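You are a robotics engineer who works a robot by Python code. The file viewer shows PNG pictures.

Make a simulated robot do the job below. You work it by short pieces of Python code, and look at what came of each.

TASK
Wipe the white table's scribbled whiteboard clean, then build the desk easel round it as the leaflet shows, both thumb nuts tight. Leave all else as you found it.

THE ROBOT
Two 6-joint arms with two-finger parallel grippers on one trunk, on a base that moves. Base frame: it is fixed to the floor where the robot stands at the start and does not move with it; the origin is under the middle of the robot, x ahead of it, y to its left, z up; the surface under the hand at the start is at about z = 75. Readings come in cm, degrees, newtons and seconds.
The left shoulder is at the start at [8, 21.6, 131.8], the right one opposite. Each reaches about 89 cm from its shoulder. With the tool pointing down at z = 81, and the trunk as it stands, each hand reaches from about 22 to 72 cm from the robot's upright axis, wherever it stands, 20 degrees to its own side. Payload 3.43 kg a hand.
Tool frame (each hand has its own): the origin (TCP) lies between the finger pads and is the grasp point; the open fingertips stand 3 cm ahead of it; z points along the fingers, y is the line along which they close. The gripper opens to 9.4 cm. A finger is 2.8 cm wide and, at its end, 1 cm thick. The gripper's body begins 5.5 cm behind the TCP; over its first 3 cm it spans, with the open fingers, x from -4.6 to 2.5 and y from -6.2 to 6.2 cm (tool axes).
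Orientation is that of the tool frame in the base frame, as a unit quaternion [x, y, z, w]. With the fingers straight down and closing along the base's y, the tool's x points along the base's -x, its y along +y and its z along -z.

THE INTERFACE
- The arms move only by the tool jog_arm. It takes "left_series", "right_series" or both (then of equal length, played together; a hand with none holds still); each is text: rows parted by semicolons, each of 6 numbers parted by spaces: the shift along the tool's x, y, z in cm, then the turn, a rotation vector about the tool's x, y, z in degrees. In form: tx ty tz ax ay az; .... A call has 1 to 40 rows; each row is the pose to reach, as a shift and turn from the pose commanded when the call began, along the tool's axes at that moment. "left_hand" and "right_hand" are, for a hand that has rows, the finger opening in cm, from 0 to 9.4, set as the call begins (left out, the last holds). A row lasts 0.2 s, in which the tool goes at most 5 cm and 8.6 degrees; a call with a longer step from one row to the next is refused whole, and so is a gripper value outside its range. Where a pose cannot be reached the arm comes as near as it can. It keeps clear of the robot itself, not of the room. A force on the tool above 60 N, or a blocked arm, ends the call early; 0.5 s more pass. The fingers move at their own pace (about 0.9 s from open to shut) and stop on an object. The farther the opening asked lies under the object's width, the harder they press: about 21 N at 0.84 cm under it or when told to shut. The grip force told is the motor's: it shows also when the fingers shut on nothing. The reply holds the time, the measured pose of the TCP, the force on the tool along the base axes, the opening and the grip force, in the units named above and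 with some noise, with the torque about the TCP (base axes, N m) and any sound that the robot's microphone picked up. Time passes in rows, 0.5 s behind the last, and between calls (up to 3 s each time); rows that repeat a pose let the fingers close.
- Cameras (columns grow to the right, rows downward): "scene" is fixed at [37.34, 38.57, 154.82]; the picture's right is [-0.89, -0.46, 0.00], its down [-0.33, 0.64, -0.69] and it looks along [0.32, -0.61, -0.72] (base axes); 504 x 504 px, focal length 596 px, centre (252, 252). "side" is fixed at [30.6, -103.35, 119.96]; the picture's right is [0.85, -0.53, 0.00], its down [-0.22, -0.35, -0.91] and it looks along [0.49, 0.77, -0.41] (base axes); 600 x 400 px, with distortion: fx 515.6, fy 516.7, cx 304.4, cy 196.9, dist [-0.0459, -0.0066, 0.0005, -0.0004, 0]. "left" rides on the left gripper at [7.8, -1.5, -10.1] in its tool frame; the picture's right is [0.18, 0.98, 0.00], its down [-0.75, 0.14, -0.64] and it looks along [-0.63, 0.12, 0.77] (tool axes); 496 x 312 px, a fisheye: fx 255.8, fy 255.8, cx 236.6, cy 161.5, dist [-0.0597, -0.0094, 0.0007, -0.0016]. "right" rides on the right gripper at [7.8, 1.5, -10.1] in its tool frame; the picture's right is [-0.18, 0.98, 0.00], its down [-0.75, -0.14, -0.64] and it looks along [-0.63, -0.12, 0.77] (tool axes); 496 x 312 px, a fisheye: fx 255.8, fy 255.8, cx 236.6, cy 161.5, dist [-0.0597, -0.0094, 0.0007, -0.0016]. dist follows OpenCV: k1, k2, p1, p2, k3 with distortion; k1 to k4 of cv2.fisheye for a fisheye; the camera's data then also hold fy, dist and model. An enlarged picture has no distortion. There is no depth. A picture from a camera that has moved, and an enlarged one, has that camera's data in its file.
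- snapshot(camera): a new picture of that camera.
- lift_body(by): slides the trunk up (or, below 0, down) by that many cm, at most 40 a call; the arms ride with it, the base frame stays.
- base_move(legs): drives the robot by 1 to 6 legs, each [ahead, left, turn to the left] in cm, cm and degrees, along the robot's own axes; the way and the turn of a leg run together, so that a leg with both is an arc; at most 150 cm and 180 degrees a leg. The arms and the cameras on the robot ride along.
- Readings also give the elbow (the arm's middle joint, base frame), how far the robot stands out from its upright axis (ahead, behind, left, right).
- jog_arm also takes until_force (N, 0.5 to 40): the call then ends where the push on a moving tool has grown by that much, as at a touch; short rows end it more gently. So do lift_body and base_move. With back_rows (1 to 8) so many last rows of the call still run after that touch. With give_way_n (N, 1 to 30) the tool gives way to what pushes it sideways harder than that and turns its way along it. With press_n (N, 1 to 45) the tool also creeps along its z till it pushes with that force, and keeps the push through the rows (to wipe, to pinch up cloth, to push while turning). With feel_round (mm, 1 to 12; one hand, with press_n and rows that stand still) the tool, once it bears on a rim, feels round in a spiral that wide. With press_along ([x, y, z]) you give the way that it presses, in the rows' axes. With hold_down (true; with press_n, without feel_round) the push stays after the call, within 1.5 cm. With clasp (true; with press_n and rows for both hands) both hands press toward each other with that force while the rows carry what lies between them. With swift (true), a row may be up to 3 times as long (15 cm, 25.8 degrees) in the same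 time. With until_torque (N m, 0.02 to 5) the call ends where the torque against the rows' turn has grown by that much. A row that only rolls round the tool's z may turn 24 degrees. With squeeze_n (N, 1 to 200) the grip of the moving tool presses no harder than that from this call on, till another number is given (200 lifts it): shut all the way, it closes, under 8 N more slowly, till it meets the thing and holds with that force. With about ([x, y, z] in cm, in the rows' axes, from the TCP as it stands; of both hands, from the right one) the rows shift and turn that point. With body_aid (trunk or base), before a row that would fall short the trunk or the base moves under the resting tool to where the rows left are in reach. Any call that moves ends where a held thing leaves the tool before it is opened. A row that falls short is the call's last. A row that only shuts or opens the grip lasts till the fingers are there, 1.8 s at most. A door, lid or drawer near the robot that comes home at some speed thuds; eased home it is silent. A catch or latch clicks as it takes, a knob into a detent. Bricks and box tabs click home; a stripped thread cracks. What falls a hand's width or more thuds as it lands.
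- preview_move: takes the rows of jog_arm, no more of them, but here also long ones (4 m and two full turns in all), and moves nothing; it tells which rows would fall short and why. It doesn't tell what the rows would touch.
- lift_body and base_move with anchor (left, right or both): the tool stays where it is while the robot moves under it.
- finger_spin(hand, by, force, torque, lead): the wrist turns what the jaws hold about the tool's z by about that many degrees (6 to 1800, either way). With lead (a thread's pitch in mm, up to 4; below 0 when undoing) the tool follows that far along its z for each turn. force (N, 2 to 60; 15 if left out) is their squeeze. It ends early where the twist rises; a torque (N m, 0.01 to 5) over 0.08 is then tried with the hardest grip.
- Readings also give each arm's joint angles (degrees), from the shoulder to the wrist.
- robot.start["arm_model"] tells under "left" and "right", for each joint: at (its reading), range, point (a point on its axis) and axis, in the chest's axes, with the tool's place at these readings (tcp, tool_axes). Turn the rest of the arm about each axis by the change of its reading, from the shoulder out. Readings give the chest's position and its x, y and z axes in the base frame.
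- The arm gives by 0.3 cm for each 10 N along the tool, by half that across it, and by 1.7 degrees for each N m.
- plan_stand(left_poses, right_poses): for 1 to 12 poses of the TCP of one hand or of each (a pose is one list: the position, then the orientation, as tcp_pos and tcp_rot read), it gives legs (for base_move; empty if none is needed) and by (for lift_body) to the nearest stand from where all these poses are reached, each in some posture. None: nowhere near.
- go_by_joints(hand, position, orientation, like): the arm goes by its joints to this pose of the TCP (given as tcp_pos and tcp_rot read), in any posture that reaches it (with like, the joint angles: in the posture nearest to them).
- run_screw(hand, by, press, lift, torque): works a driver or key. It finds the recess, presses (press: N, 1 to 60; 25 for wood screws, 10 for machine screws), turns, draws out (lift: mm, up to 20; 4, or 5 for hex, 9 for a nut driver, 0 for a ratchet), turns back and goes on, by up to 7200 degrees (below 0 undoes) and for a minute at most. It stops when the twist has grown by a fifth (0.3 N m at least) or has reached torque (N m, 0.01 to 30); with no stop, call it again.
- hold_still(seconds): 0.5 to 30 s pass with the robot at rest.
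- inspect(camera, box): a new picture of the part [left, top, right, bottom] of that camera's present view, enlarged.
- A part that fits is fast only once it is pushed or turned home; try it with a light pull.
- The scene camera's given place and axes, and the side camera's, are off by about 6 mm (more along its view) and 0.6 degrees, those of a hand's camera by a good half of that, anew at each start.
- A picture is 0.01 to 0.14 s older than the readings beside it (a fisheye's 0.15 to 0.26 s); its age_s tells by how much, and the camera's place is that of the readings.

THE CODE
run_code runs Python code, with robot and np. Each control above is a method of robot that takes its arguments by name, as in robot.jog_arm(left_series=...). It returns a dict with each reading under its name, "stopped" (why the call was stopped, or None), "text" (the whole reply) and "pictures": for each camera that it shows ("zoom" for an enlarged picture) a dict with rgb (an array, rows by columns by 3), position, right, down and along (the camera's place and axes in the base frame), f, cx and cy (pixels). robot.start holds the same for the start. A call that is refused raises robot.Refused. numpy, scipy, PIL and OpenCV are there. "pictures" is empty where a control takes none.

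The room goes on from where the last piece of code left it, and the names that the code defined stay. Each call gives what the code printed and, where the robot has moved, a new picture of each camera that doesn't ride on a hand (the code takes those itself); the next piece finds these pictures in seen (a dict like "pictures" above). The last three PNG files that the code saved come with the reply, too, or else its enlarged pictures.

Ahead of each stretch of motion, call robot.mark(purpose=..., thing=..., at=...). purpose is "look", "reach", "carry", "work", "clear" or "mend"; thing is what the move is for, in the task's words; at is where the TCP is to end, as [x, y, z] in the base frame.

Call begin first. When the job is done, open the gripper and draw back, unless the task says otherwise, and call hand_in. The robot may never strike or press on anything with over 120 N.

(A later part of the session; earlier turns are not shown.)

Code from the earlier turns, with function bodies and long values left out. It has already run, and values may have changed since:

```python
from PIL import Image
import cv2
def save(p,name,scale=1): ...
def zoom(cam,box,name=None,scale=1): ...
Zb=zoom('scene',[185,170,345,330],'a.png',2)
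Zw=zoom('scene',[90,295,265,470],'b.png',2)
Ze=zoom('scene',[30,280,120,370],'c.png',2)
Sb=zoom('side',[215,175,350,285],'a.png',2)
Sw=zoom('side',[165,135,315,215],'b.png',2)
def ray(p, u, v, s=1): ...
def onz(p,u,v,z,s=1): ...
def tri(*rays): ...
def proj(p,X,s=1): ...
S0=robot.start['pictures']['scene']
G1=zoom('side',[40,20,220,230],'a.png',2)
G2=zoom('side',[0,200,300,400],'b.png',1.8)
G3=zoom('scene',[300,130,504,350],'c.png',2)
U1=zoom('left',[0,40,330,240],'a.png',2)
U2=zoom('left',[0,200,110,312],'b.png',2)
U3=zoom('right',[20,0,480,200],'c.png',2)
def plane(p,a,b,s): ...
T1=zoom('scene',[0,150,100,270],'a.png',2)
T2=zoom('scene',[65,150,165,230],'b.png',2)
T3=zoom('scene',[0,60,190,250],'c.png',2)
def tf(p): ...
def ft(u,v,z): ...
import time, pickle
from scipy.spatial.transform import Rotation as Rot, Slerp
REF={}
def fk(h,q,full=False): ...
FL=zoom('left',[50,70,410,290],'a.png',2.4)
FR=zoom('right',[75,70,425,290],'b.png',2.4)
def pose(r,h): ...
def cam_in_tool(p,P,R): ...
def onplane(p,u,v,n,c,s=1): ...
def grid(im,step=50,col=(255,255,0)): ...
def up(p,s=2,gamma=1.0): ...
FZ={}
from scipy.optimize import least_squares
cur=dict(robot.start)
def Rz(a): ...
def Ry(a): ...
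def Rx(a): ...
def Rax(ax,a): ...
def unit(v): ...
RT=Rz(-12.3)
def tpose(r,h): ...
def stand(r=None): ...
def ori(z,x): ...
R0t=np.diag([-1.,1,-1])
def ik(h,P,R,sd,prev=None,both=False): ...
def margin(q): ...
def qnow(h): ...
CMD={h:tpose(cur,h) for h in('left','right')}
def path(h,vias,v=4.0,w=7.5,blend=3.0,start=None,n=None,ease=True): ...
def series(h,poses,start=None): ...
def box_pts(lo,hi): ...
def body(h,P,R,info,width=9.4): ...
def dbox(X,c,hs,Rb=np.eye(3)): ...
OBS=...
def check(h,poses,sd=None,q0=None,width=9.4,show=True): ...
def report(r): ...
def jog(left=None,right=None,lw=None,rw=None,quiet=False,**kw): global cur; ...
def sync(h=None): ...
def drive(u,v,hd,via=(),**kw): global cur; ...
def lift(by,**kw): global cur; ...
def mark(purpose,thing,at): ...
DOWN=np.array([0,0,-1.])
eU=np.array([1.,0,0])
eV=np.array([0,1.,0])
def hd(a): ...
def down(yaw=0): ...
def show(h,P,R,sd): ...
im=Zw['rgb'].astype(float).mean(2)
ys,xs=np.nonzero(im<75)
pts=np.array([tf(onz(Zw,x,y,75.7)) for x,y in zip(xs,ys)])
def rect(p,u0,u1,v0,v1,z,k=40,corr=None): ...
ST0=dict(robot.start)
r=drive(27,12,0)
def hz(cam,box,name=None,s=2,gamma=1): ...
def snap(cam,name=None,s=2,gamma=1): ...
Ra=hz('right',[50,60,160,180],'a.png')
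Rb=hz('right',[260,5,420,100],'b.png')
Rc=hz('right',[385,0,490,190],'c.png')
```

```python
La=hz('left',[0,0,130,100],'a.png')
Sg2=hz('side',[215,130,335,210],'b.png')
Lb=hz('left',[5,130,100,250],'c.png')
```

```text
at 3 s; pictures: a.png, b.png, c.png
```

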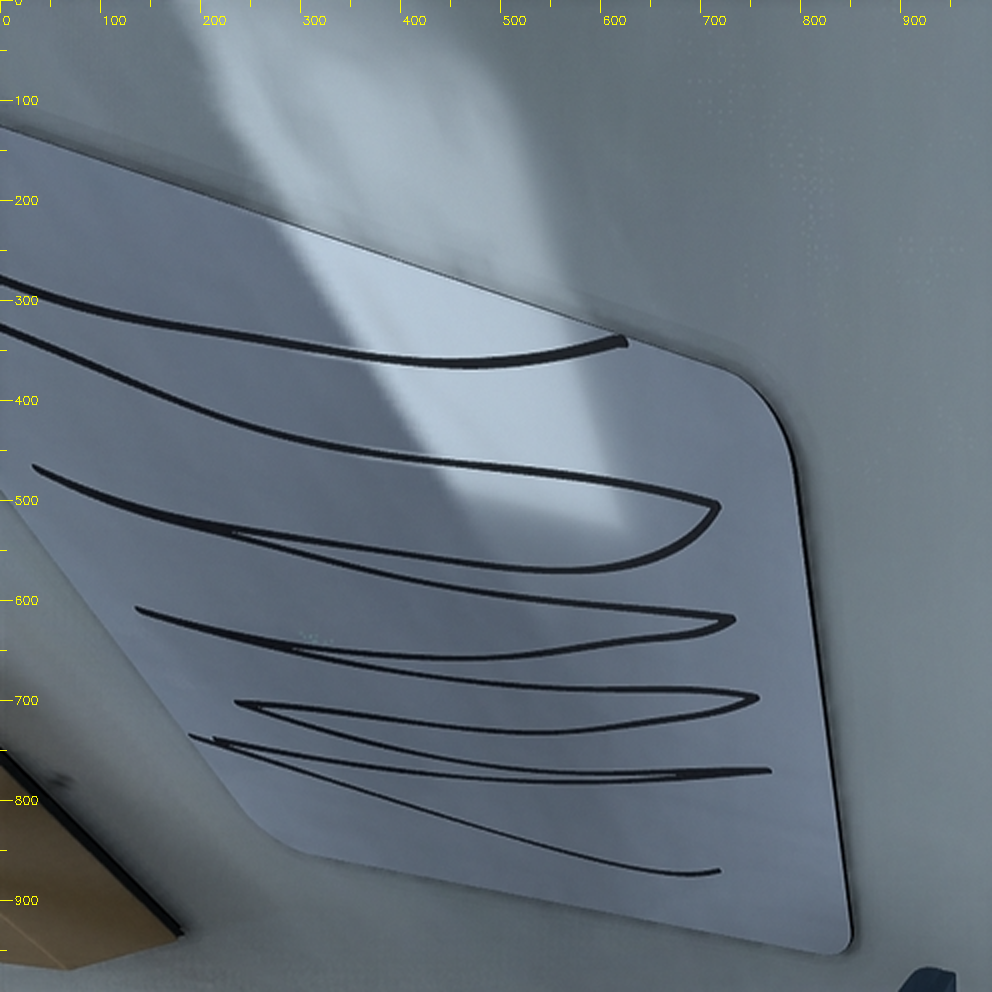

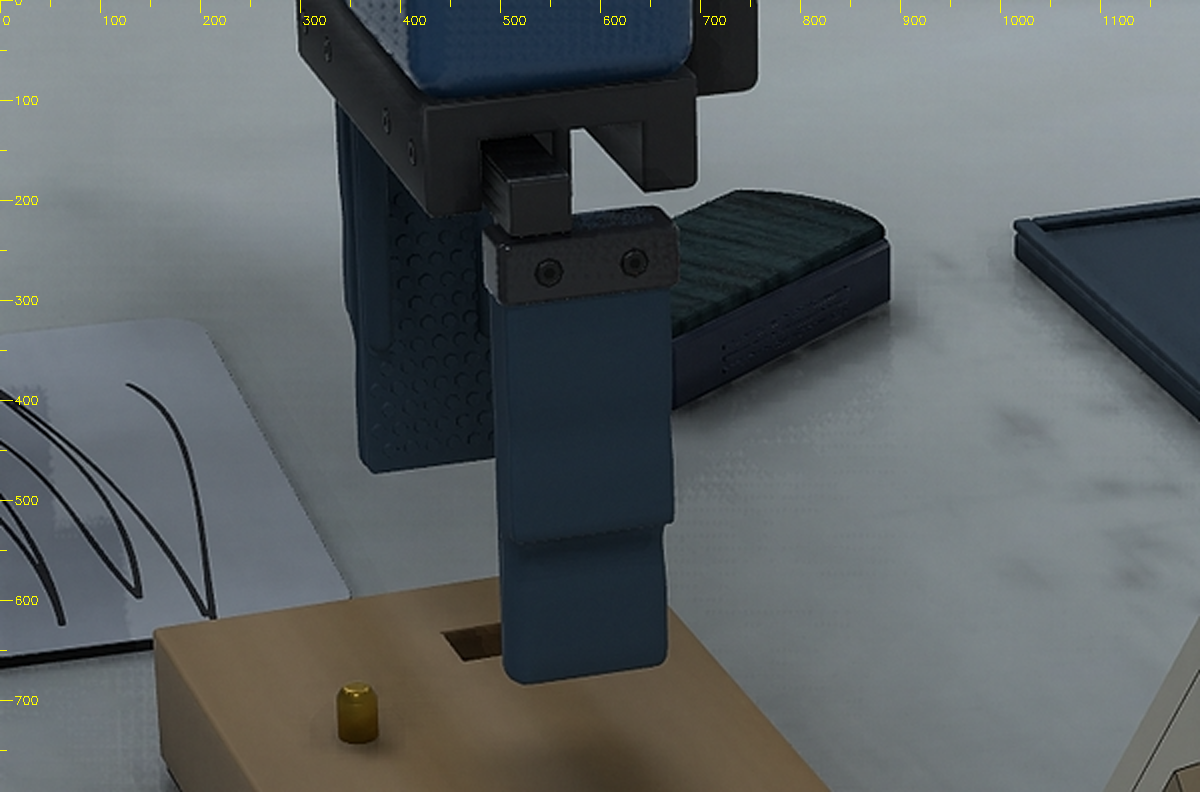

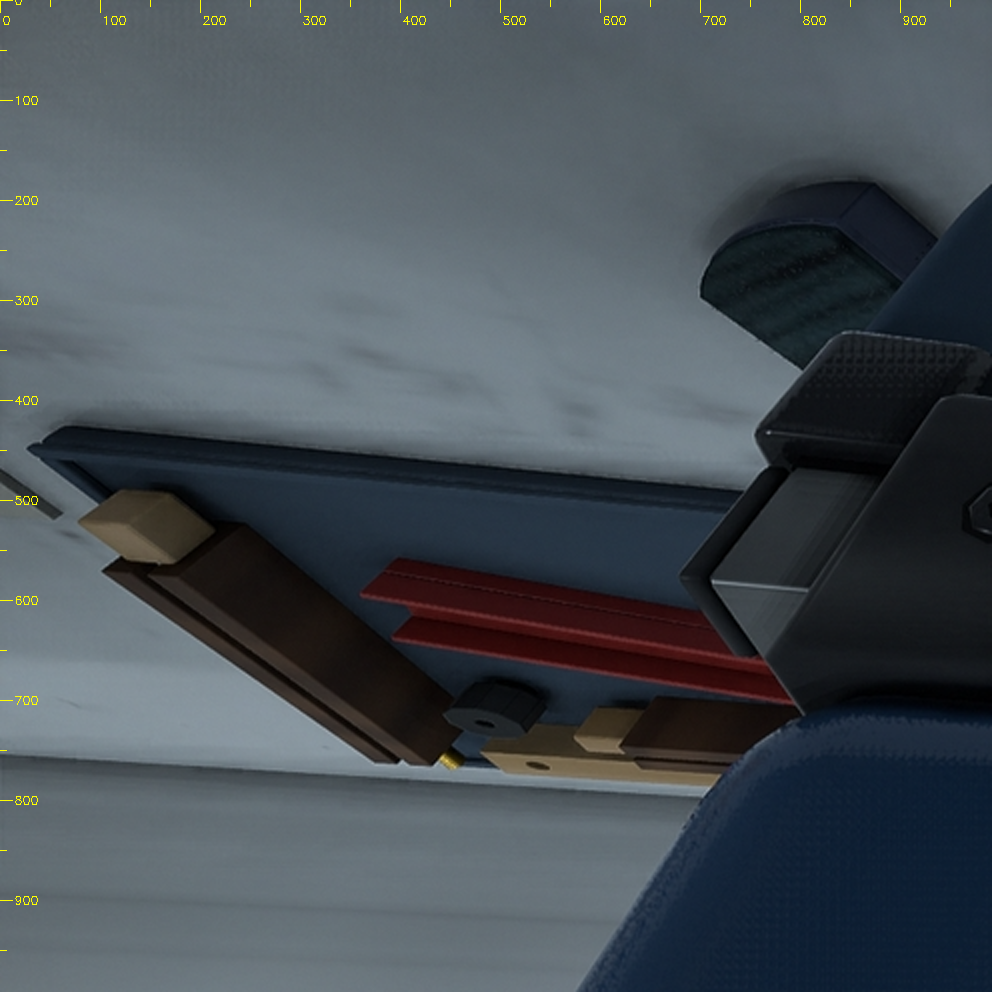

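```python
for p in(Zb,Zw,Ze,T1,T2,T3,G3,S0): p['cam']='scene'
for p in(Sb,Sw,G1,G2): p['cam']='side'
for k,p in REF.items(): p['cam']='side' if k[0]=='s' else 'scene'
for p in(FL,FZ['L-'],FZ['L+'],U1,U2): p['cam']='left'
for p in(FR,FZ['R-'],FZ['R+'],U3): p['cam']='right'
for p in[Zb,Zw,Ze,T1,T2,T3,Sb,Sw,FL,FR,U1,U2,U3]+list(REF.values())+list(FZ.values()): p['tcp']={h:pose(ST0,h) for h in('left','right')}
def orth(M): u,_,vt=np.linalg.svd(M);return u@vt
MOUNT={'left':(np.array([7.8,-1.5,-10.1]),orth(np.array([[.184,.983,0],[-.754,.141,-.642],[-.631,.118,.767]]).T)),
       'right':(np.array([7.8,1.5,-10.1]),orth(np.array([[-.184,.983,0],[-.754,-.141,-.642],[-.631,-.118,.767]]).T))}
def camR(p): return orth(np.column_stack([p['right'],p['down'],p['along']]))
def tcp_of(p,h):
    # table-frame TCP for the picture; for a hand camera averaged with the camera's own place
    P,R=p['tcp'][h]
    if p['cam']==h:
        R2=camR(p)@MOUNT[h][1].T;R=orth(R+2*R2);P=(P+(p['position']-R2@MOUNT[h][0]))/2
    return RT.T@P,RT.T@R
def ekey(p,h): return (h,)+tuple(np.round(p['tcp'][h][0],2))
CORR={c:np.zeros(6) for c in('scene','side','left','right')};EP={}
def rv(x): return Rot.from_rotvec(np.radians(x)).as_matrix()
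def tcpc(p,h,ep=None):
    ep=EP if ep is None else ep;k=ekey(p,h)
    if k not in TCP0 or (p['cam']==h and k not in TCPc): 
        TCP0[k]=tcp_of(p,h)
        if p['cam']==h:TCPc.add(k)
    P,R=TCP0[k];e=ep.get(k,np.zeros(6));return P+e[:3],rv(e[3:])@R
TCP0={};TCPc=set()
def campose(p,corr=None,ep=None):
    c=(corr or CORR)[p['cam']]
    if p['cam'] in MOUNT:
        P,R=tcpc(p,p['cam'],ep);o=P+R@MOUNT[p['cam']][0];M=R@MOUNT[p['cam']][1]
    else:
        if '_R' not in p:p['_R']=camR(p)
        o=RT.T@p['position'];M=RT.T@p['_R']
    return o+M@c[:3],M@rv(c[3:])
def C(p,base=False):
    o,M=campose(p);q=dict(p)
    if base:o=RT@o;M=RT@M
    q['position']=o;q['right'],q['down'],q['along']=M.T;return q
OB=[]  # (pic,u,v,scale,name,sigma px)
def ob(p,s,sig=1.5,**k):
    for n,uv in k.items(): OB.append((p,uv[0],uv[1],s,n,sig))
ob(Zb,2,c_nl=(357,786),c_fl=(67,611),c_fr=(640,102),c_nr=(914,238),holeR=(687,206),holeL=(248,609),pinL=(432,570),pinR=(725,291))
ob(Sb,2,c_nl=(221,134),c_fl=(566,82),c_fr=(947,519),c_nr=(524,603),holeR=(735,486),holeL=(465,142),pinL=(369,177),pinR=(535,409))
ob(Ra,2,c_fr=(586,890),c_nr=(144,365),holeR=(606.5,686),pinR=(632,465))
ob(Rb,2,c_nl=(446,417),pinL=(84,675),s7=(907,54),s8=(828,266),s9=(834,385),s10=(689,484),e2b=(871,957))
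ob(Rc,2,s1=(862,573),s6=(608,277),s7=(567,417),s8=(529,519),s9=(532,576),s10=(462,623),e3=(694,814),e2=(579,866),e2b=(549,848))
ob(La,2,s1=(719,871),s2=(770,771),s3=(757,698),s4=(733,619),s5=(717,506),s7=(34,466),s8=(136,608),s9=(236,703),s10=(190,735),s0=(625,342))
ob(Zw,2,s1=(237,488),s2=(255,632),s3=(304,679),s4=(357,713),s5=(410,771),s6=(859,344),s7=(775,293),s8=(709,243),s9=(637,228),s10=(659,158),s0=(513,787))
ob(Sw,2,s1=(500,347),s2=(369,333),s3=(306,339),s4=(250,348),s5=(177,354),s6=(247,571),s7=(352,552),s8=(446,540),s9=(509,518),s0=(106,379),e3=(812,281),e3b=(812,332),e2=(941,312),e2b=(943,366),e1b=(1115,277))
ob(Ze,2,3,e3=(752,602),e3b=(775,679),e4b=(161,636))
ob(Lb,2,2,e3=(836,226),e3b=(875,183),lg_nr=(360,596),lg_nrb=(399,558),pA_nl=(178,577),pA_nlb=(245,522),pA_nr=(102,571),pA_fl=(430,766),nut1=(485,723),barh=(538,765))
ob(T2,2,2,lg_nr=(497,706),lg_nrb=(508,760),pA_nl=(696,603),pA_nlb=(710,684),pA_nr=(775,547),pA_fl=(207,303),nut1=(194,461),barh=(60,375))
OB=[o for o in OB if o[4] not in('e1b','e4b')]
# tool features: name -> (feature, hand, sx, sy)
TF0={'pad':[1.35,4.8,3.0],'railb':[2.4,4.62,-5.5],'railt':[2.4,4.62,-7.35],'sc1':[2.45,3.9,-6.3],'sc2':[2.45,2.14,-6.3],'fs':[.75,6.1,-4.8]}
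TFs={'pad':[.04,.15,.03],'railb':[.15,.3,.15],'railt':[.15,.3,.3],'sc1':[.15,.3,.3],'sc2':[.15,.3,.3],'fs':[.3,.15,.4]}
def obt(p,s,h,items,sig=1.5):
    for f,sx,sy,u,v in items: OB.append((p,u,v,s,(f,h,sx,sy),sig))
obt(FZ['L-'],1.5,'left',[('pad',1,-1,506,165),('pad',-1,-1,515,485)],4);obt(FZ['L+'],1.5,'left',[('pad',1,1,316,141),('pad',-1,1,186,428)],4)
obt(FZ['R-'],1.5,'right',[('pad',1,-1,503,136),('pad',-1,-1,626,418)],4);obt(FZ['R+'],1.5,'right',[('pad',1,1,207,181),('pad',-1,1,196,488)],4)
nm=[('railb',1,-1),('railb',1,1),('railt',1,-1),('railt',1,1),('sc1',1,-1),('sc2',1,-1),('sc2',1,1),('sc1',1,1)]
obt(FL,2.4,'left',[a+b for a,b in zip(nm,[(267,578),(1001,662),(163,728),(1089,806),(302,644),(475,661),(848,700),(984,714)])],2)
obt(FR,2.4,'right',[a+b for a,b in zip(nm,[(162,649),(919,553),(86,789),(1029,698),(187,696),(327,680),(708,637),(884,616)])],2)
obt(REF['sgrip'],2,'right',[('fs',1,-1,540,344),('fs',-1,-1,636,325),('sc1',1,-1,376,225),('sc2',1,-1,346,192),('sc2',1,1,281,116),('sc1',1,1,254,85),('railt',1,-1,384,176),('railb',1,-1,399,291),('railt',-1,-1,686,113),('railb',-1,-1,700,236),('pad',1,1,390,562)],3)
obt(Sg2,2,'right',[('fs',1,-1,549,272),('fs',-1,-1,635,263),('sc1',1,-1,411,153),('sc2',1,-1,387,121),('sc2',1,1,327,48),('railt',1,-1,427,108),('railb',1,-1,429,218),('railb',-1,-1,696,184),('pad',1,1,374,473)],3)
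obt(REF['grip'],2,'right',[('fs',-1,1,396,556),('fs',1,1,519,601),('railt',-1,1,343,262),('railb',-1,1,322,375),('railt',1,1,742,408),('railb',1,1,712,516)],4)
PT={};TF={k:np.array(v) for k,v in TF0.items()}
def BA(verbose=True):
    global CORR,EP
    names=sorted({o[4] for o in OB if isinstance(o[4],str)})
    for o in OB:
        if o[0]['cam'] in MOUNT: tcpc(o[0],o[0]['cam'])
    eps=sorted({ekey(o[0],o[0]['cam']) for o in OB if o[0]['cam'] in MOUNT}|{ekey(o[0],o[4][1]) for o in OB if not isinstance(o[4],str)})
    for n in names:
        if n not in PT:
            rs=[ray(C(o[0]),o[1],o[2],o[3]) for o in OB if o[4]==n];PT[n]=tri(*rs)[0] if len(rs)>1 else rs[0][0]+20*rs[0][1]
    cams=list(CORR);fs=list(TF0);pics={id(o[0]):o[0] for o in OB}
    def unpack(x):
        i=0;corr={c:x[6*j:6*j+6] for j,c in enumerate(cams)};i=24
        ep={k:x[i+6*j:i+6*j+6] for j,k in enumerate(eps)};i+=6*len(eps)
        tfv={k:x[i+3*j:i+3*j+3] for j,k in enumerate(fs)};i+=3*len(fs)
        return corr,ep,tfv,{k:x[i+3*j:i+3*j+3] for j,k in enumerate(names)}
    def res(x):
        corr,ep,tfv,pt=unpack(x);cp={k:campose(p,corr,ep) for k,p in pics.items()};out=[];tc={}
        for p,u,v,s,n,sg in OB:
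            if isinstance(n,str):X=pt[n]
            else:
                k=(id(p),n[1])
                if k not in tc: tc[k]=tcpc(p,n[1],ep)
                P,R=tc[k];X=P+R@(tfv[n[0]]*[n[2],n[3],1])
            o,M=cp[id(p)];d=(X-o)@M
            out+=[((p['cx']+p['f']*d[0]/d[2]+.5)*s-.5-u)/sg,((p['cy']+p['f']*d[1]/d[2]+.5)*s-.5-v)/sg]
        pr=[corr[c]/(np.array([.5,.5,.8,.5,.5,.5]) if c in('scene','side') else np.array([.3,.3,.4,.3,.3,.3])) for c in cams]+[ep[k]/np.array([.05]*3+[.08]*3) for k in eps]+[(tfv[k]-TF0[k])/TFs[k] for k in fs]
        return np.r_[out,np.concatenate(pr)]
    x0=np.concatenate([CORR[c] for c in cams]+[EP.get(k,np.zeros(6)) for k in eps]+[TF[k] for k in fs]+[PT[n] for n in names])
    s=least_squares(res,x0,loss='soft_l1',max_nfev=25,x_scale='jac')
    corr,ep,tfv,pt=unpack(s.x);CORR={k:v.copy() for k,v in corr.items()};EP.update(ep);TF.update(tfv);PT.update(pt)
    e=res(s.x)[:2*len(OB)].reshape(-1,2);print('rms',np.sqrt((e**2).mean()).round(2))
    for o,r in zip(OB,e):
        if np.hypot(*r)>2.5: print('  big',o[0]['cam'],o[4],r.round(1))
    if verbose:
        for c in cams:print(c,CORR[c].round(2))
        for k in eps:print(k,EP[k].round(2))
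t=time.time();BA();print(time.time()-t);print({k:v.round(2) for k,v in TF.items()})
for k,v in PT.items():print(k,v.round(2))
```

```text
rms 0.55
  big right e3 [-3.2 -1.9]
  big side ('railt', 'right', -1, -1) [0.2 3. ]
scene [ 0.    0.24  0.27 -0.14  0.04  0.04]
side [-0.15  0.14 -1.39 -0.17 -0.07 -0.  ]
left [ 0.09 -0.    0.13 -0.39  0.13  0.18]
right [-0.42  0.28 -0.05  0.11  0.03  0.04]
('left', np.float64(46.56), np.float64(24.13), np.float64(86.03)) [ 0. -0.  0. -0.  0. -0.]
('left', np.float64(78.85), np.float64(18.85), np.float64(86.09)) [ 0.04 -0.03 -0.03  0.04  0.    0.05]
('right', np.float64(47.96), np.float64(-22.08), np.float64(86.13)) [-0.07 -0.02 -0.03  0.02 -0.03  0.01]
('right', np.float64(70.05), np.float64(-26.53), np.float64(86.15)) [ 0.06  0.07  0.04  0.   -0.02 -0.02]
16.824498891830444
{'pad': array([1.37, 4.77, 2.99]), 'railb': array([ 2.37,  4.69, -5.52]), 'railt': array([ 2.39,  4.66, -7.4 ]), 'sc1': array([ 2.45,  3.91, -6.4 ]), 'sc2': array([ 2.46,  2.14, -6.41]), 'fs': array([ 0.75,  6.29, -4.81])}
barh [116.51  -3.73  77.01]
c_fl [79.36 -1.13 78.29]
c_fr [ 80.16 -28.09  78.26]
c_nl [69.23 -1.43 78.32]
c_nr [ 70.05 -28.35  78.25]
e2 [85.53 15.04 76.64]
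e2b [85.43 14.62 75.06]
e3 [82.5  18.42 76.92]
e3b [82.43 18.45 75.16]
holeL [75.51 -4.28 78.34]
holeR [ 76.1 -25.1  78.3]
lg_nr [102.14  -2.62  77.15]
lg_nrb [102.23  -2.66  75.67]
nut1 [112.2   -3.64  77.13]
pA_fl [115.02  -6.5   77.89]
pA_nl [100.79  -6.6   77.8 ]
pA_nlb [100.81  -6.6   75.68]
pA_nr [100.74  -8.64  77.86]
pinL [71.89 -7.8  79.36]
pinR [ 72.31 -21.82  79.35]
s0 [61.57 21.57 75.25]
s1 [73.08 20.13 75.31]
s10 [71.8   5.08 75.27]
s2 [69.59 22.7  75.28]
s3 [67.69 22.81 75.28]
s4 [65.97 22.62 75.29]
s5 [63.81 22.87 75.29]
s6 [63.33  6.22 75.25]
s7 [66.15  6.41 75.29]
s8 [68.7   6.33 75.29]
s9 [70.61  7.24 75.29]
at 3 s; pictures: none, as the robot has not moved
```

```python
OB=[o for o in OB if not(o[4] in('e2',) or (o[4]=='e3' and o[0] is Rc))]
np.set_printoptions(precision=2,suppress=True,linewidth=160)
ZT=75.0;OBS['table']=(np.array([90.0,0,ZT-1.5]),np.array([35.3,90,1.5]),np.eye(3));OBS['base']=(np.array([74.7,-14.75,76.65]),np.array([5.1,13.5,1.65]),Rz(1.7))
cZe=C(Ze);cSw=C(Sw)
print('bottom',onz(cZe,161,636,75,2),onz(cZe,775,679,75,2),onz(cSw,943,366,75,2),onz(cSw,1115,277,75,2))
print('felt',tri(ray(cZe,240,288,2),ray(cSw,1108,221,2)),tri(ray(cZe,828,325,2),ray(cSw,940,298,2)),tri(ray(cZe,137,548,2),ray(cSw,992,191,2)))
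def rect(p,u0,u1,v0,v1,z,k=40,gamma=1):
    p=C(p);us=np.arange(u1,u0,-1/k);vs=np.arange(v1,v0,-1/k);U,Vv=np.meshgrid(us,vs,indexing='ij')
    d=np.stack([U,Vv,np.full_like(U,z)],-1)-p['position'];x=d@p['right'];y=d@p['down'];zz=d@p['along']
    if p.get('model')=='fisheye':
        r=np.hypot(x,y);t=np.arctan2(r,zz);kk=p['dist'];td=t*(1+kk[0]*t**2+kk[1]*t**4+kk[2]*t**6+kk[3]*t**8);mu=p['cx']+p['f']*td*x/r;mv=p['cy']+p['fy']*td*y/r
    else: mu=p['cx']+p['f']*x/zz;mv=p['cy']+p['f']*y/zz
    im=cv2.remap(p['rgb'],mu.astype(np.float32),mv.astype(np.float32),cv2.INTER_CUBIC)
    im=np.ascontiguousarray((255*(im/255.)**gamma).astype(np.uint8))
    stp=1 if k>=30 else 2
    for u in range(int(np.ceil(u0)),int(u1)+1,stp): y=int((u1-u)*k);cv2.line(im,(0,y),(8,y),(255,255,0),1);cv2.putText(im,str(u),(10,y+4),0,.4,(255,255,0),1)
    for v in range(int(np.ceil(v0)),int(v1)+1,stp): x=int((v1-v)*k);cv2.line(im,(x,0),(x,8),(255,255,0),1);cv2.putText(im,str(v),(x-8,22),0,.4,(255,255,0),1)
    return im
Image.fromarray(rect(Ze,80,96,11,27,77.1,50,.6)).save('a.png')
Image.fromarray(rect(Zw,58,78,2,27,75.28)).save('b.png')
```

```text
bottom [89.98 23.51 75.  ] [82.56 18.37 75.  ] [85.48 14.78 75.  ] [92.98 20.31 75.  ]
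felt (array([92.47, 19.54, 77.2 ]), [0.0, 0.0]) (array([85.3 , 14.52, 77.26]), [0.06, 0.06]) (array([89.85, 23.39, 77.21]), [0.06, 0.06])
at 3 s; pictures: a.png, b.png
```

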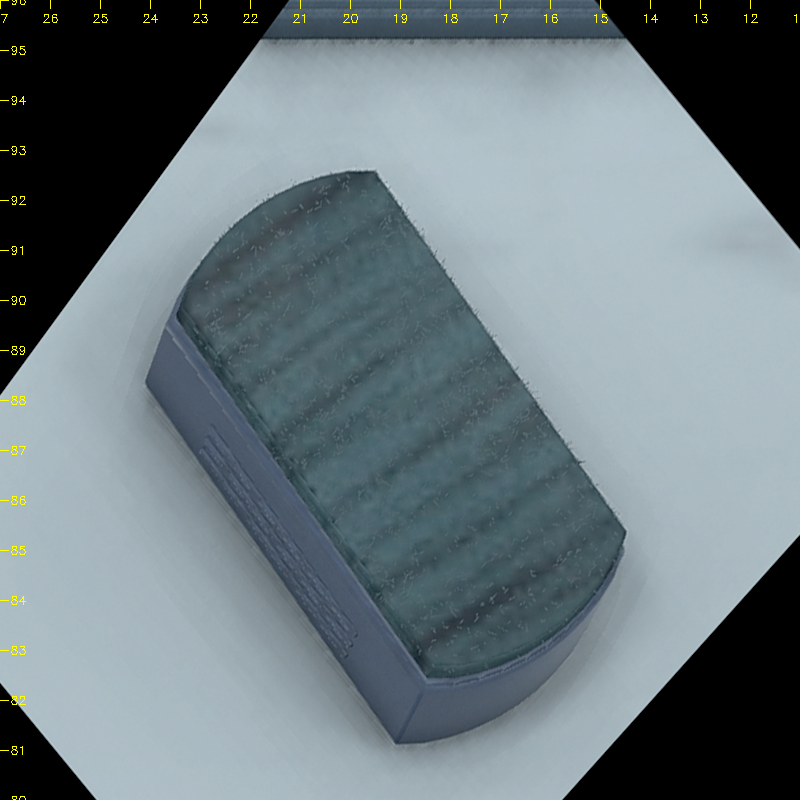

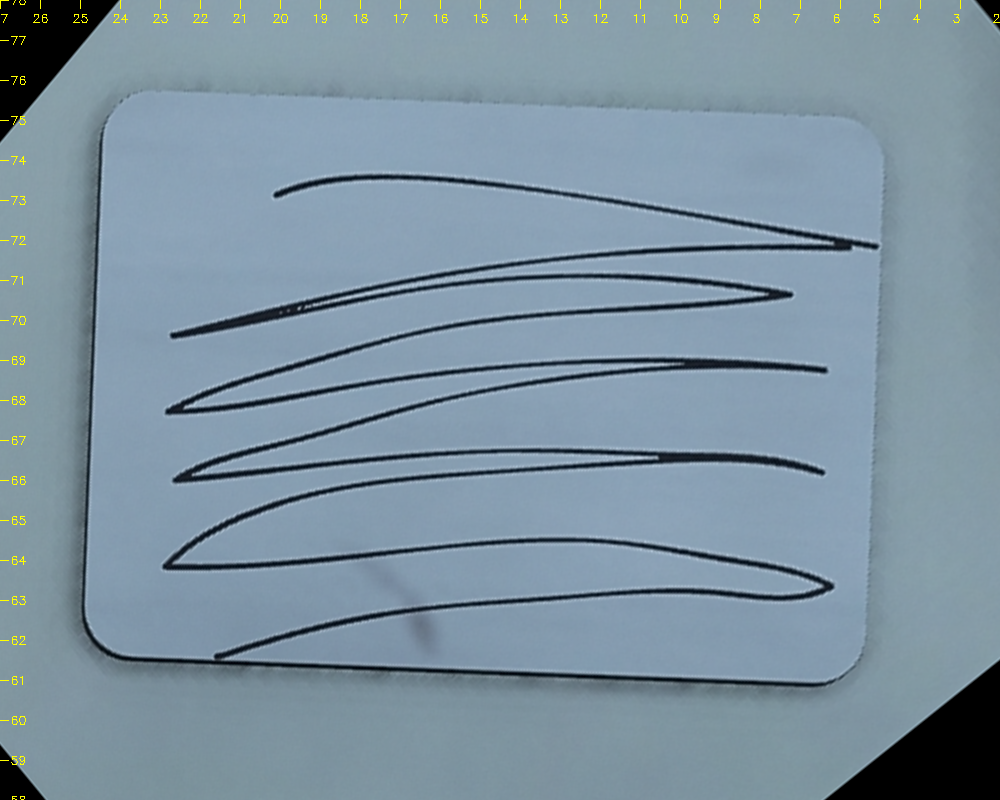

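```python
ERc=np.array([87.6,19.0,75.0]);ERa=34.8
Pp=ERc+3.4*hd(ERa)+[0,0,3.3];Rp=down(ERa)
p1=path('left',[(Pp+[0,0,6.5],Rp),(Pp+[0,0,3.5],Rp),(Pp,Rp)],v=3.5,blend=3)
q=check('left',p1,width=7)
HL=(np.array([74.,16,98]),ori(-eV,-eU));HR=(HL[0]+[-3.8,-4.8,0],ori(eV,-eU));HR0=(HR[0]-[0,6,0],HR[1])
p2=path('left',[(Pp+[-1,0,6],Rp),HL],start=(Pp,Rp));check('left',p2,q0=q)
p3=path('right',[HR0],n=len(p2));q=check('right',p3)
print(robot.preview_move(left_series=series('left',[p1[-1],p2[len(p2)//2],HL,HL,HL]),right_series=series('right',[CMD['right'],p3[len(p3)//2],HR0,(HR[0]-[0,2,0],HR[1]),HR]))['text'])
```

```text
left rows 10 margin 0.2 reach 2.3 maxstep [ 3.  6. 11.  0.  7.  8.]
  qmin [ -12.    8.   42.    0. -115.   -1.] qmax [  3.  40. 106.   0. -83.  47.] qend [-12.  40.  42.   0. -83.  47.]
  near {('fing', 'table'): (0.3, 9)}
left rows 16 margin 15.8 reach 3.0 maxstep [ 2.  4. 12.  7.  8.  4.]
  qmin [-12.   7.  47.   0. -99.  10.] qmax [  6.  39.  96.  91. -86.  47.] qend [  6.   7.  93.  91. -95.  10.]
  near {('fing', 'table'): (1.4, 0)}
right rows 16 margin -2.7 reach 18.6 maxstep [2. 1. 1. 7. 3. 2.]
  qmin [   1.    1.   99.    2. -118.   -0.] qmax [ 11.  10. 108.  91. -98.  14.] qend [  7.   1.  99.  91. -98.  11.]
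  near {}
right hand would fall short: row 2 (row 2: joint 5 at its end (1 is at the shoulder); short by 11.0 cm and 48.0 degrees; another posture of the arm reaches the last pose; with body_aid the robot looks for a place from which the rows are in reach)
at 3 s; pictures: scene, side
```

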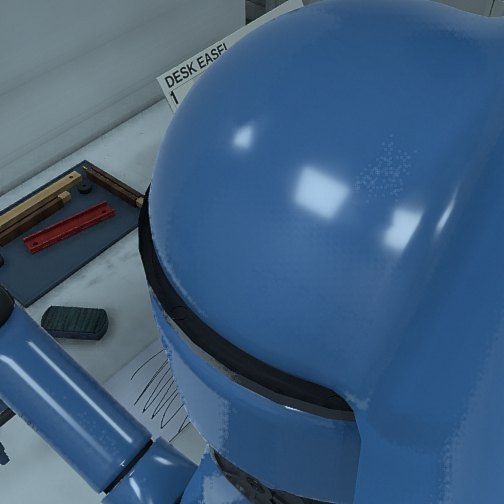

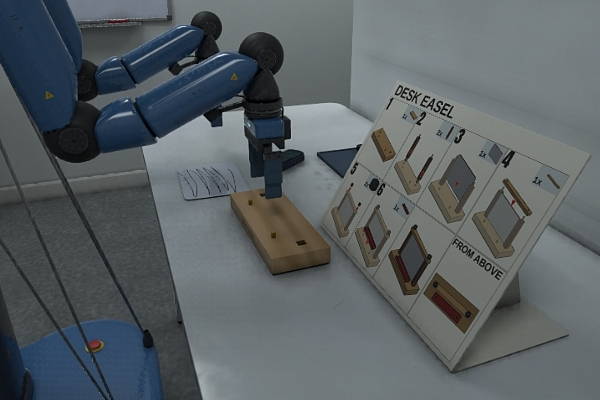

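```python
def fk2(h,q,sd):
    s=1 if h=='left' else -1;B=Rz(sd[2]);Cc=np.array([sd[0],sd[1],sd[3]]);S=np.array([7.97,s*21.56,0.02])
    a=s*q[0];Ra_=Rz(a);W=S+Ra_@(Ry(-q[1])@np.array([3.71,0,-36.24])+Ry(-q[1]-q[2])@np.array([-3.70,0,-31.76]))
    R=B@Ra_@Ry(-q[1]-q[2])@Rz(s*q[3])@Ry(-q[4])@Rz(s*q[5])@R0t
    return Cc+B@W+20.5*R[:,2],R
def jv(h,a,b,q0=None,sd=None,qb=None,m=6):
    # via poses from pose a to pose b, straight in the joints
    sd=stand() if sd is None else sd
    qa=ik(h,*a,sd,qnow(h) if q0 is None else q0)[0]
    qb=ik(h,np.array(b[0],float),b[1],sd,qa if qb is None else np.array(qb,float))[0]
    return [fk2(h,qa+(qb-qa)*t,sd) for t in np.linspace(0,1,m+1)[1:-1]]+[b]
p3=path('right',jv('right',CMD['right'],HR0),n=len(p2));q=check('right',p3)
def prev(left=None,right=None):
    a={};n=max(len(left or []),len(right or []))
    for h,ps in(('left',left),('right',right)):
        if ps: a[h+'_series']=series(h,list(ps)+[ps[-1]]*(n-len(ps)))
    print('preview:',robot.preview_move(**a)['text'])
prev(p1+p2+[HL]*3,[CMD['right']]*len(p1)+p3+[(HR[0]-[0,4,0],HR[1]),(HR[0]-[0,2,0],HR[1]),HR])
```

```text
right rows 16 margin 0.4 reach 18.6 maxstep [1. 1. 0. 7. 1. 1.]
  qmin [   1.    1.   99.    2. -115.   -0.] qmax [  7.   9. 105.  91. -98.  11.] qend [  7.   1.  99.  91. -98.  11.]
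  near {('fing', 'base'): (2.2, 4)}
preview: every row is in reach
at 3 s; pictures: scene, side
```

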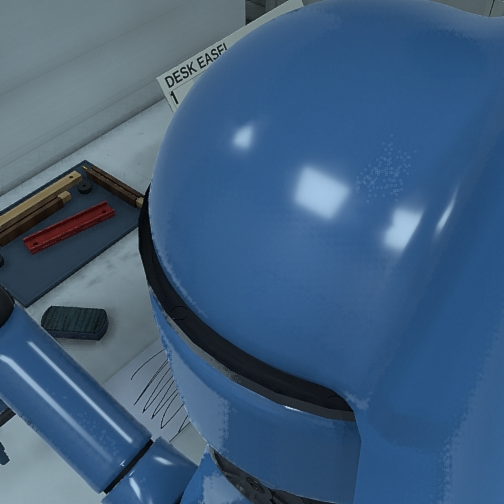

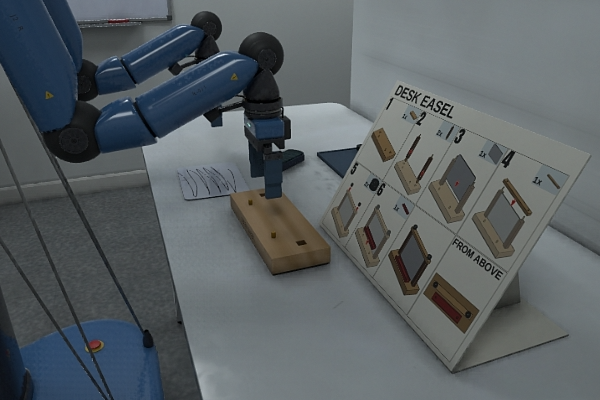

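```python
Pp=ERc+3.4*hd(ERa)+[0,0,3.35]
p1=path('left',[(Pp+[0,0,6.5],Rp),(Pp+[0,0,3.5],Rp),(Pp,Rp)],v=3.5,blend=3)
mark('reach','eraser',Pp)
r=jog(left=p1,lw=7.0)
Lc=hz('left',[90,0,400,260],'a.png',gamma=.7)
Ld=hz('left',[0,100,150,300],'b.png',gamma=.7)
```

```text
t 5.4 stopped: None
  left P [90.36 20.94 78.44] err [-0.03  0.    0.09] [0.1 0.2 0.1] F [ 0.9 -0.6  0.7] T [0.01 0.02 0.02] w 7.0 g 0.1 q [-12.  40.  43.   0. -83.  47.]
  right P [ 74.22 -10.87  86.18] err [0.13 0.13 0.03] [0. 0. 0.] F [0.4 0.2 0.5] T [-0.01 -0.    0.01] w 9.43 g 0.1 q [   1.    9.  105.    0. -115.   -1.]
  stand [ 26.43  11.53  -0.5  131.84] {"left joints allow a turn about the tool's z of": [220.0, -120.0]}
at 5 s; pictures: scene, side, a.png, b.png
```

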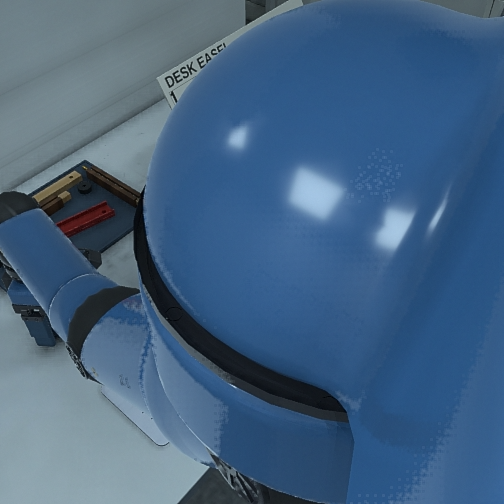

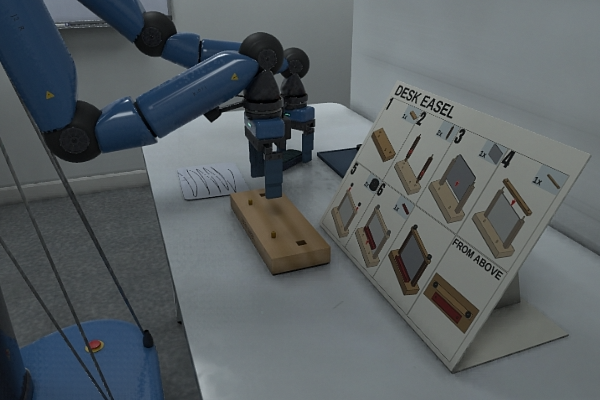

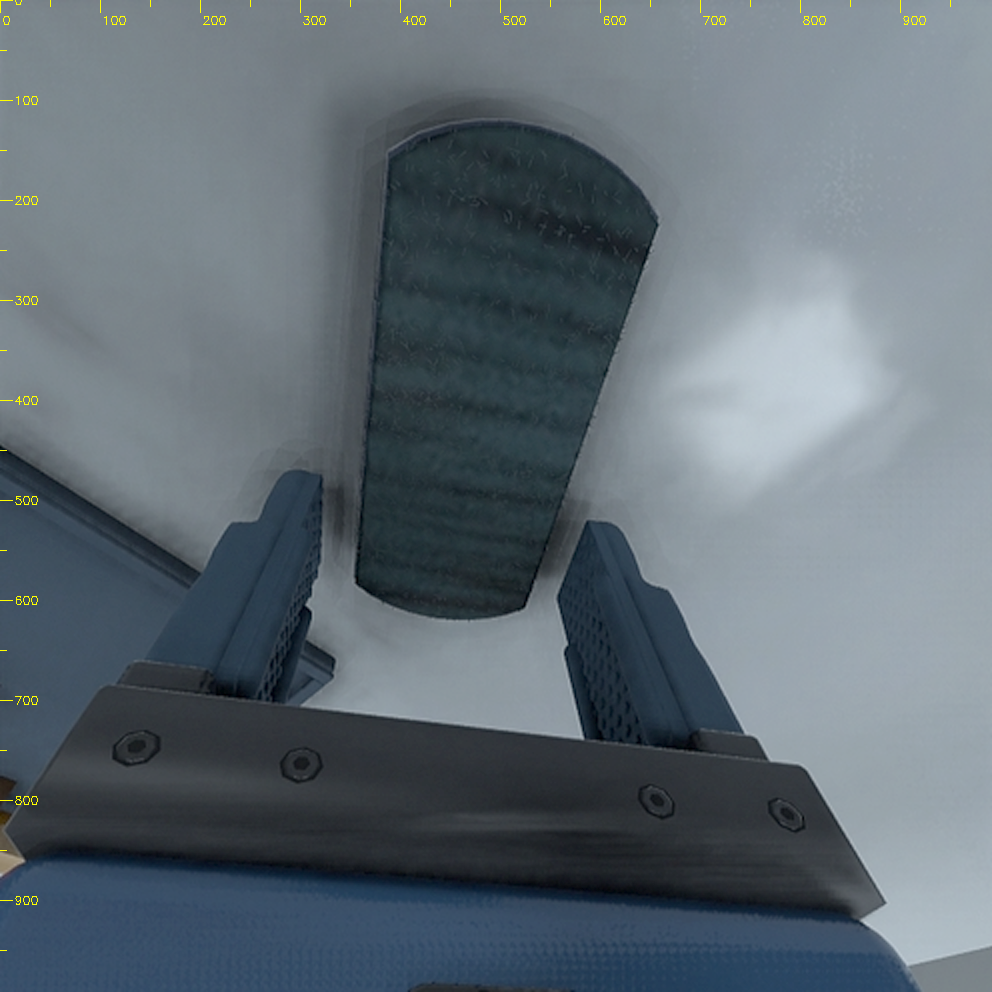

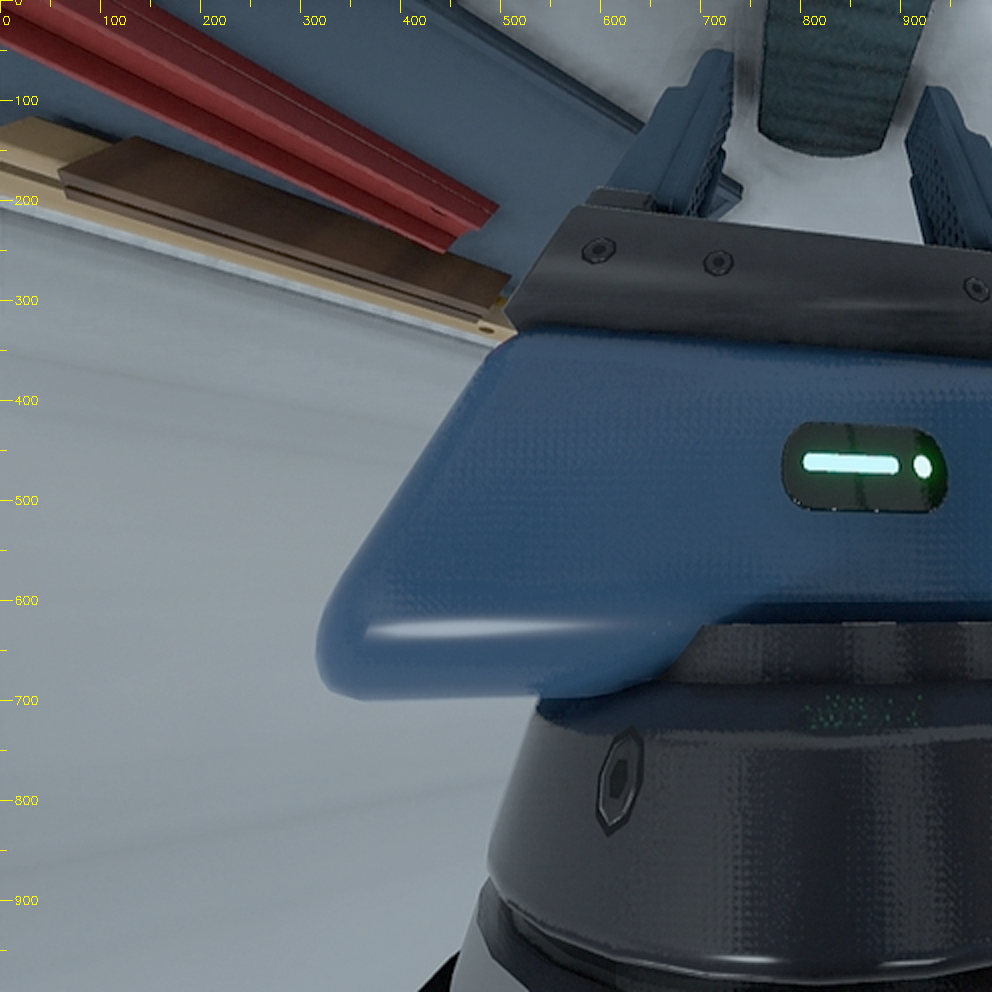

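```python
c=C(Lc);print([onz(c,*uv,77.15,2) for uv in[(388,153),(657,222),(524,607),(356,582)]])
Le=hz('left',[0,70,90,200])
def grip(h,w,**kw): return jog(**{h:[CMD[h]],h[0]+'w':w},**kw)
r=grip('left',0)
if 4.2<r['left_width']<5.0:
    sync('right')
    p2=path('left',[(Pp+[-1,0,6],Rp),HL]);p3=path('right',jv('right',CMD['right'],HR0),n=len(p2))
    mark('carry','eraser',HL[0])
    r=jog(left=p2,right=p3,rw=7.0)
    Rh=hz('right',[90,0,400,260],'a.png',gamma=.7);Lh=hz('left',[90,0,400,260],'b.png',gamma=.7)
```

```text
[array([85.36, 14.51, 77.15]), array([82.78, 18.28, 77.15]), array([89.68, 23.08, 77.15]), array([92.24, 19.37, 77.15])]
t 6.7 stopped: None
  left P [90.32 20.97 78.42] err [-0.08  0.03  0.07] [0.1 0.2 0.1] F [-0.1  1.1 -0.8] T [0.01 0.   0.02] w 4.9 g 21.3 q [-12.  40.  43.   0. -83.  47.]
  right P [ 74.23 -10.89  86.18] err [0.14 0.11 0.03] [0. 0. 0.] F [-0.5 -0.2 -0.7] T [ 0.   -0.02  0.01] w 9.43 g 0.0 q [   1.    9.  105.    0. -115.   -1.]
  stand [ 26.44  11.51  -0.5  131.84] {'left_mean force': [0.2, 0.0, -0.09], 'right_mean force': [0.05, 0.27, -0.21], "left joints allow a turn about the tool's z of": [220.0, -120.0]}
t 10.4 stopped: None
  left P [74.15 16.15 97.96] err [ 0.15  0.15 -0.04] [-0.2  0.1  0.2] F [ 0.1 -0.6  0.2] T [ 0.02 -0.04 -0.03] w 4.9 g 20.7 q [  6.   6.  93.  91. -95.  10.]
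  right P [70.08  5.22 97.92] err [-0.12  0.02 -0.08] [-0.   0.2 -0.4] F [-0.3 -0.2  0.4] T [0.02 0.04 0.  ] w 6.98 g 0.1 q [  8.   1. 100.  91. -98.  11.]
  stand [ 26.41  11.51  -0.5  131.84] {"left joints allow a turn about the tool's z of": [180.0, -160.0], "right joints allow a turn about the tool's z of": [160.0, -180.0]}
at 10 s; pictures: scene, side, a.png, b.png
```

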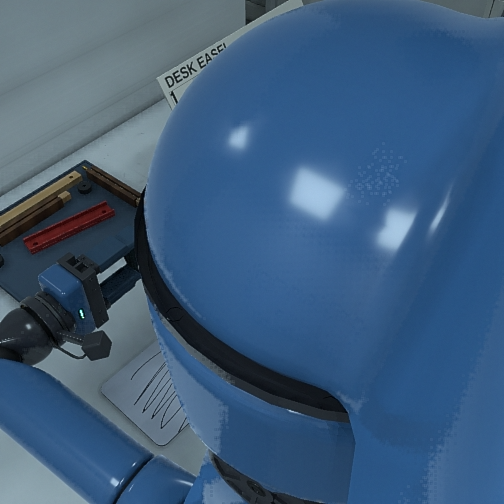

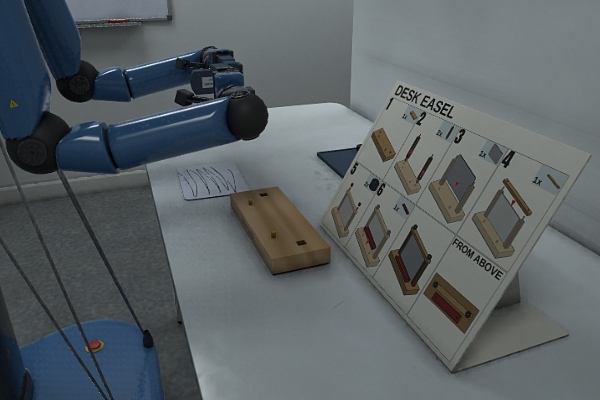

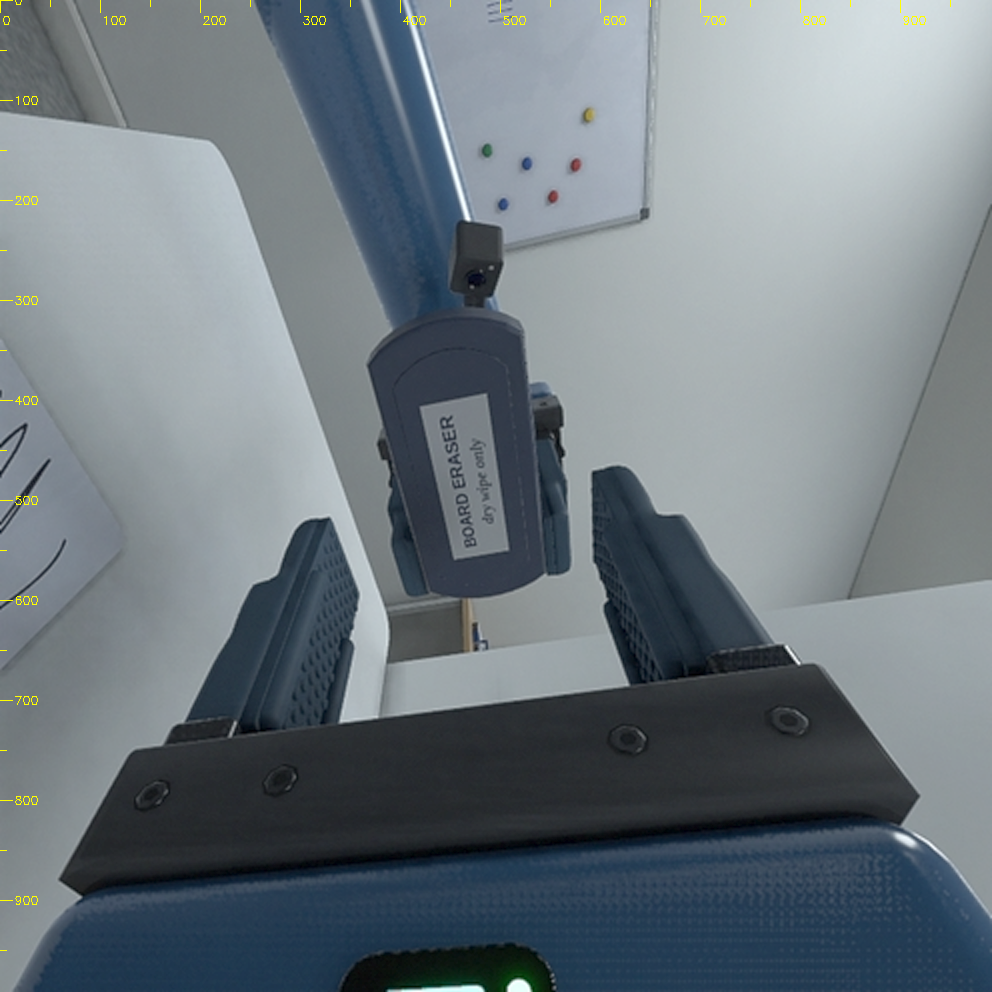

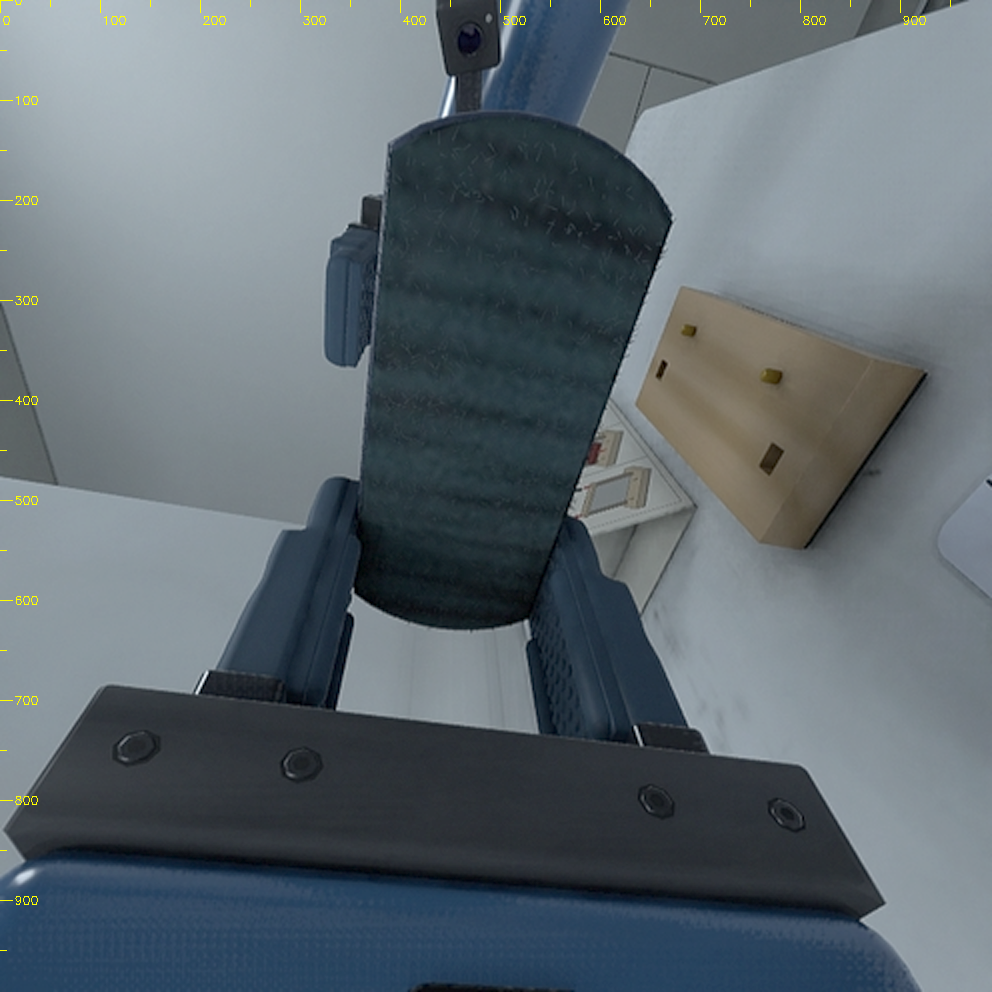

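```python
def CT(p,h):
    # corrected camera in the tool frame of hand h
    return cam_in_tool(C(p),*tcpc(p,h))
cl=CT(Lh,'left');cr=CT(Rh,'left');c0=CT(Lc,'left')
for z in(3.0,3.4):
    X=np.array([onplane(cr,*uv,[0,0,1],z,2) for uv in[(368,366),(523,330),(547,573),(428,592)]]);print(z,X,np.linalg.norm(X-np.roll(X,1,0),axis=1))
for z in(0.6,.9,1.2):
    X=np.array([onplane(cl,*uv,[0,0,1],z,2) for uv in[(389,148),(671,220),(530,618),(354,592)]]);print(z,X,np.linalg.norm(X-np.roll(X,1,0),axis=1))
X=np.array([onplane(c0,*uv,[0,0,1],1.25,2) for uv in[(388,153),(657,222),(524,607),(356,582)]]);print(X,np.linalg.norm(X-np.roll(X,1,0),axis=1))
print({k:Lc[k] for k in('f','cx','cy')},{k:Lh[k] for k in('f','cx','cy')})
c=C(Lh);print(proj(c,PT['c_nl'],2),proj(c,PT['pinL'],2),proj(c,PT['c_nr'],2),proj(c,PT['holeL'],2))
Rh2=hz('right',[170,80,310,220],'a.png',gamma=.7);Lh2=hz('left',[290,70,420,200],'b.png',gamma=.8)
```

```text
3.0 [[ 7.86  2.5   3.  ]
 [ 7.96 -2.41  3.  ]
 [-1.1  -2.48  3.  ]
 [-1.13  2.54  3.  ]] [8.99 4.91 9.06 5.02]
3.4 [[ 7.94  2.42  3.4 ]
 [ 8.04 -2.37  3.4 ]
 [-0.82 -2.44  3.4 ]
 [-0.85  2.46  3.4 ]] [8.79 4.8  8.86 4.91]
0.6 [[ 7.89 -2.34  0.6 ]
 [ 7.86  2.14  0.6 ]
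 [-0.42  2.19  0.6 ]
 [-0.4  -2.32  0.6 ]] [8.29 4.49 8.28 4.51]
0.9 [[ 7.89 -2.37  0.9 ]
 [ 7.86  2.24  0.9 ]
 [-0.65  2.29  0.9 ]
 [-0.63 -2.35  0.9 ]] [8.52 4.61 8.51 4.64]
1.2 [[ 7.89 -2.4   1.2 ]
 [ 7.86  2.34  1.2 ]
 [-0.88  2.39  1.2 ]
 [-0.86 -2.38  1.2 ]] [8.76 4.74 8.75 4.76]
[[ 7.83 -2.41  1.25]
 [ 7.8   2.14  1.25]
 [-0.58  2.14  1.25]
 [-0.57 -2.35  1.25]] [8.4  4.55 8.38 4.49]
{'f': 266.0, 'cx': 226.2, 'cy': 313.6} {'f': 266.0, 'cx': 226.2, 'cy': 313.6}
[875.78 360.01] [764.88 375.74] [682.76 287.98] [773.02 460.5 ]
at 10 s; pictures: a.png, b.png
```

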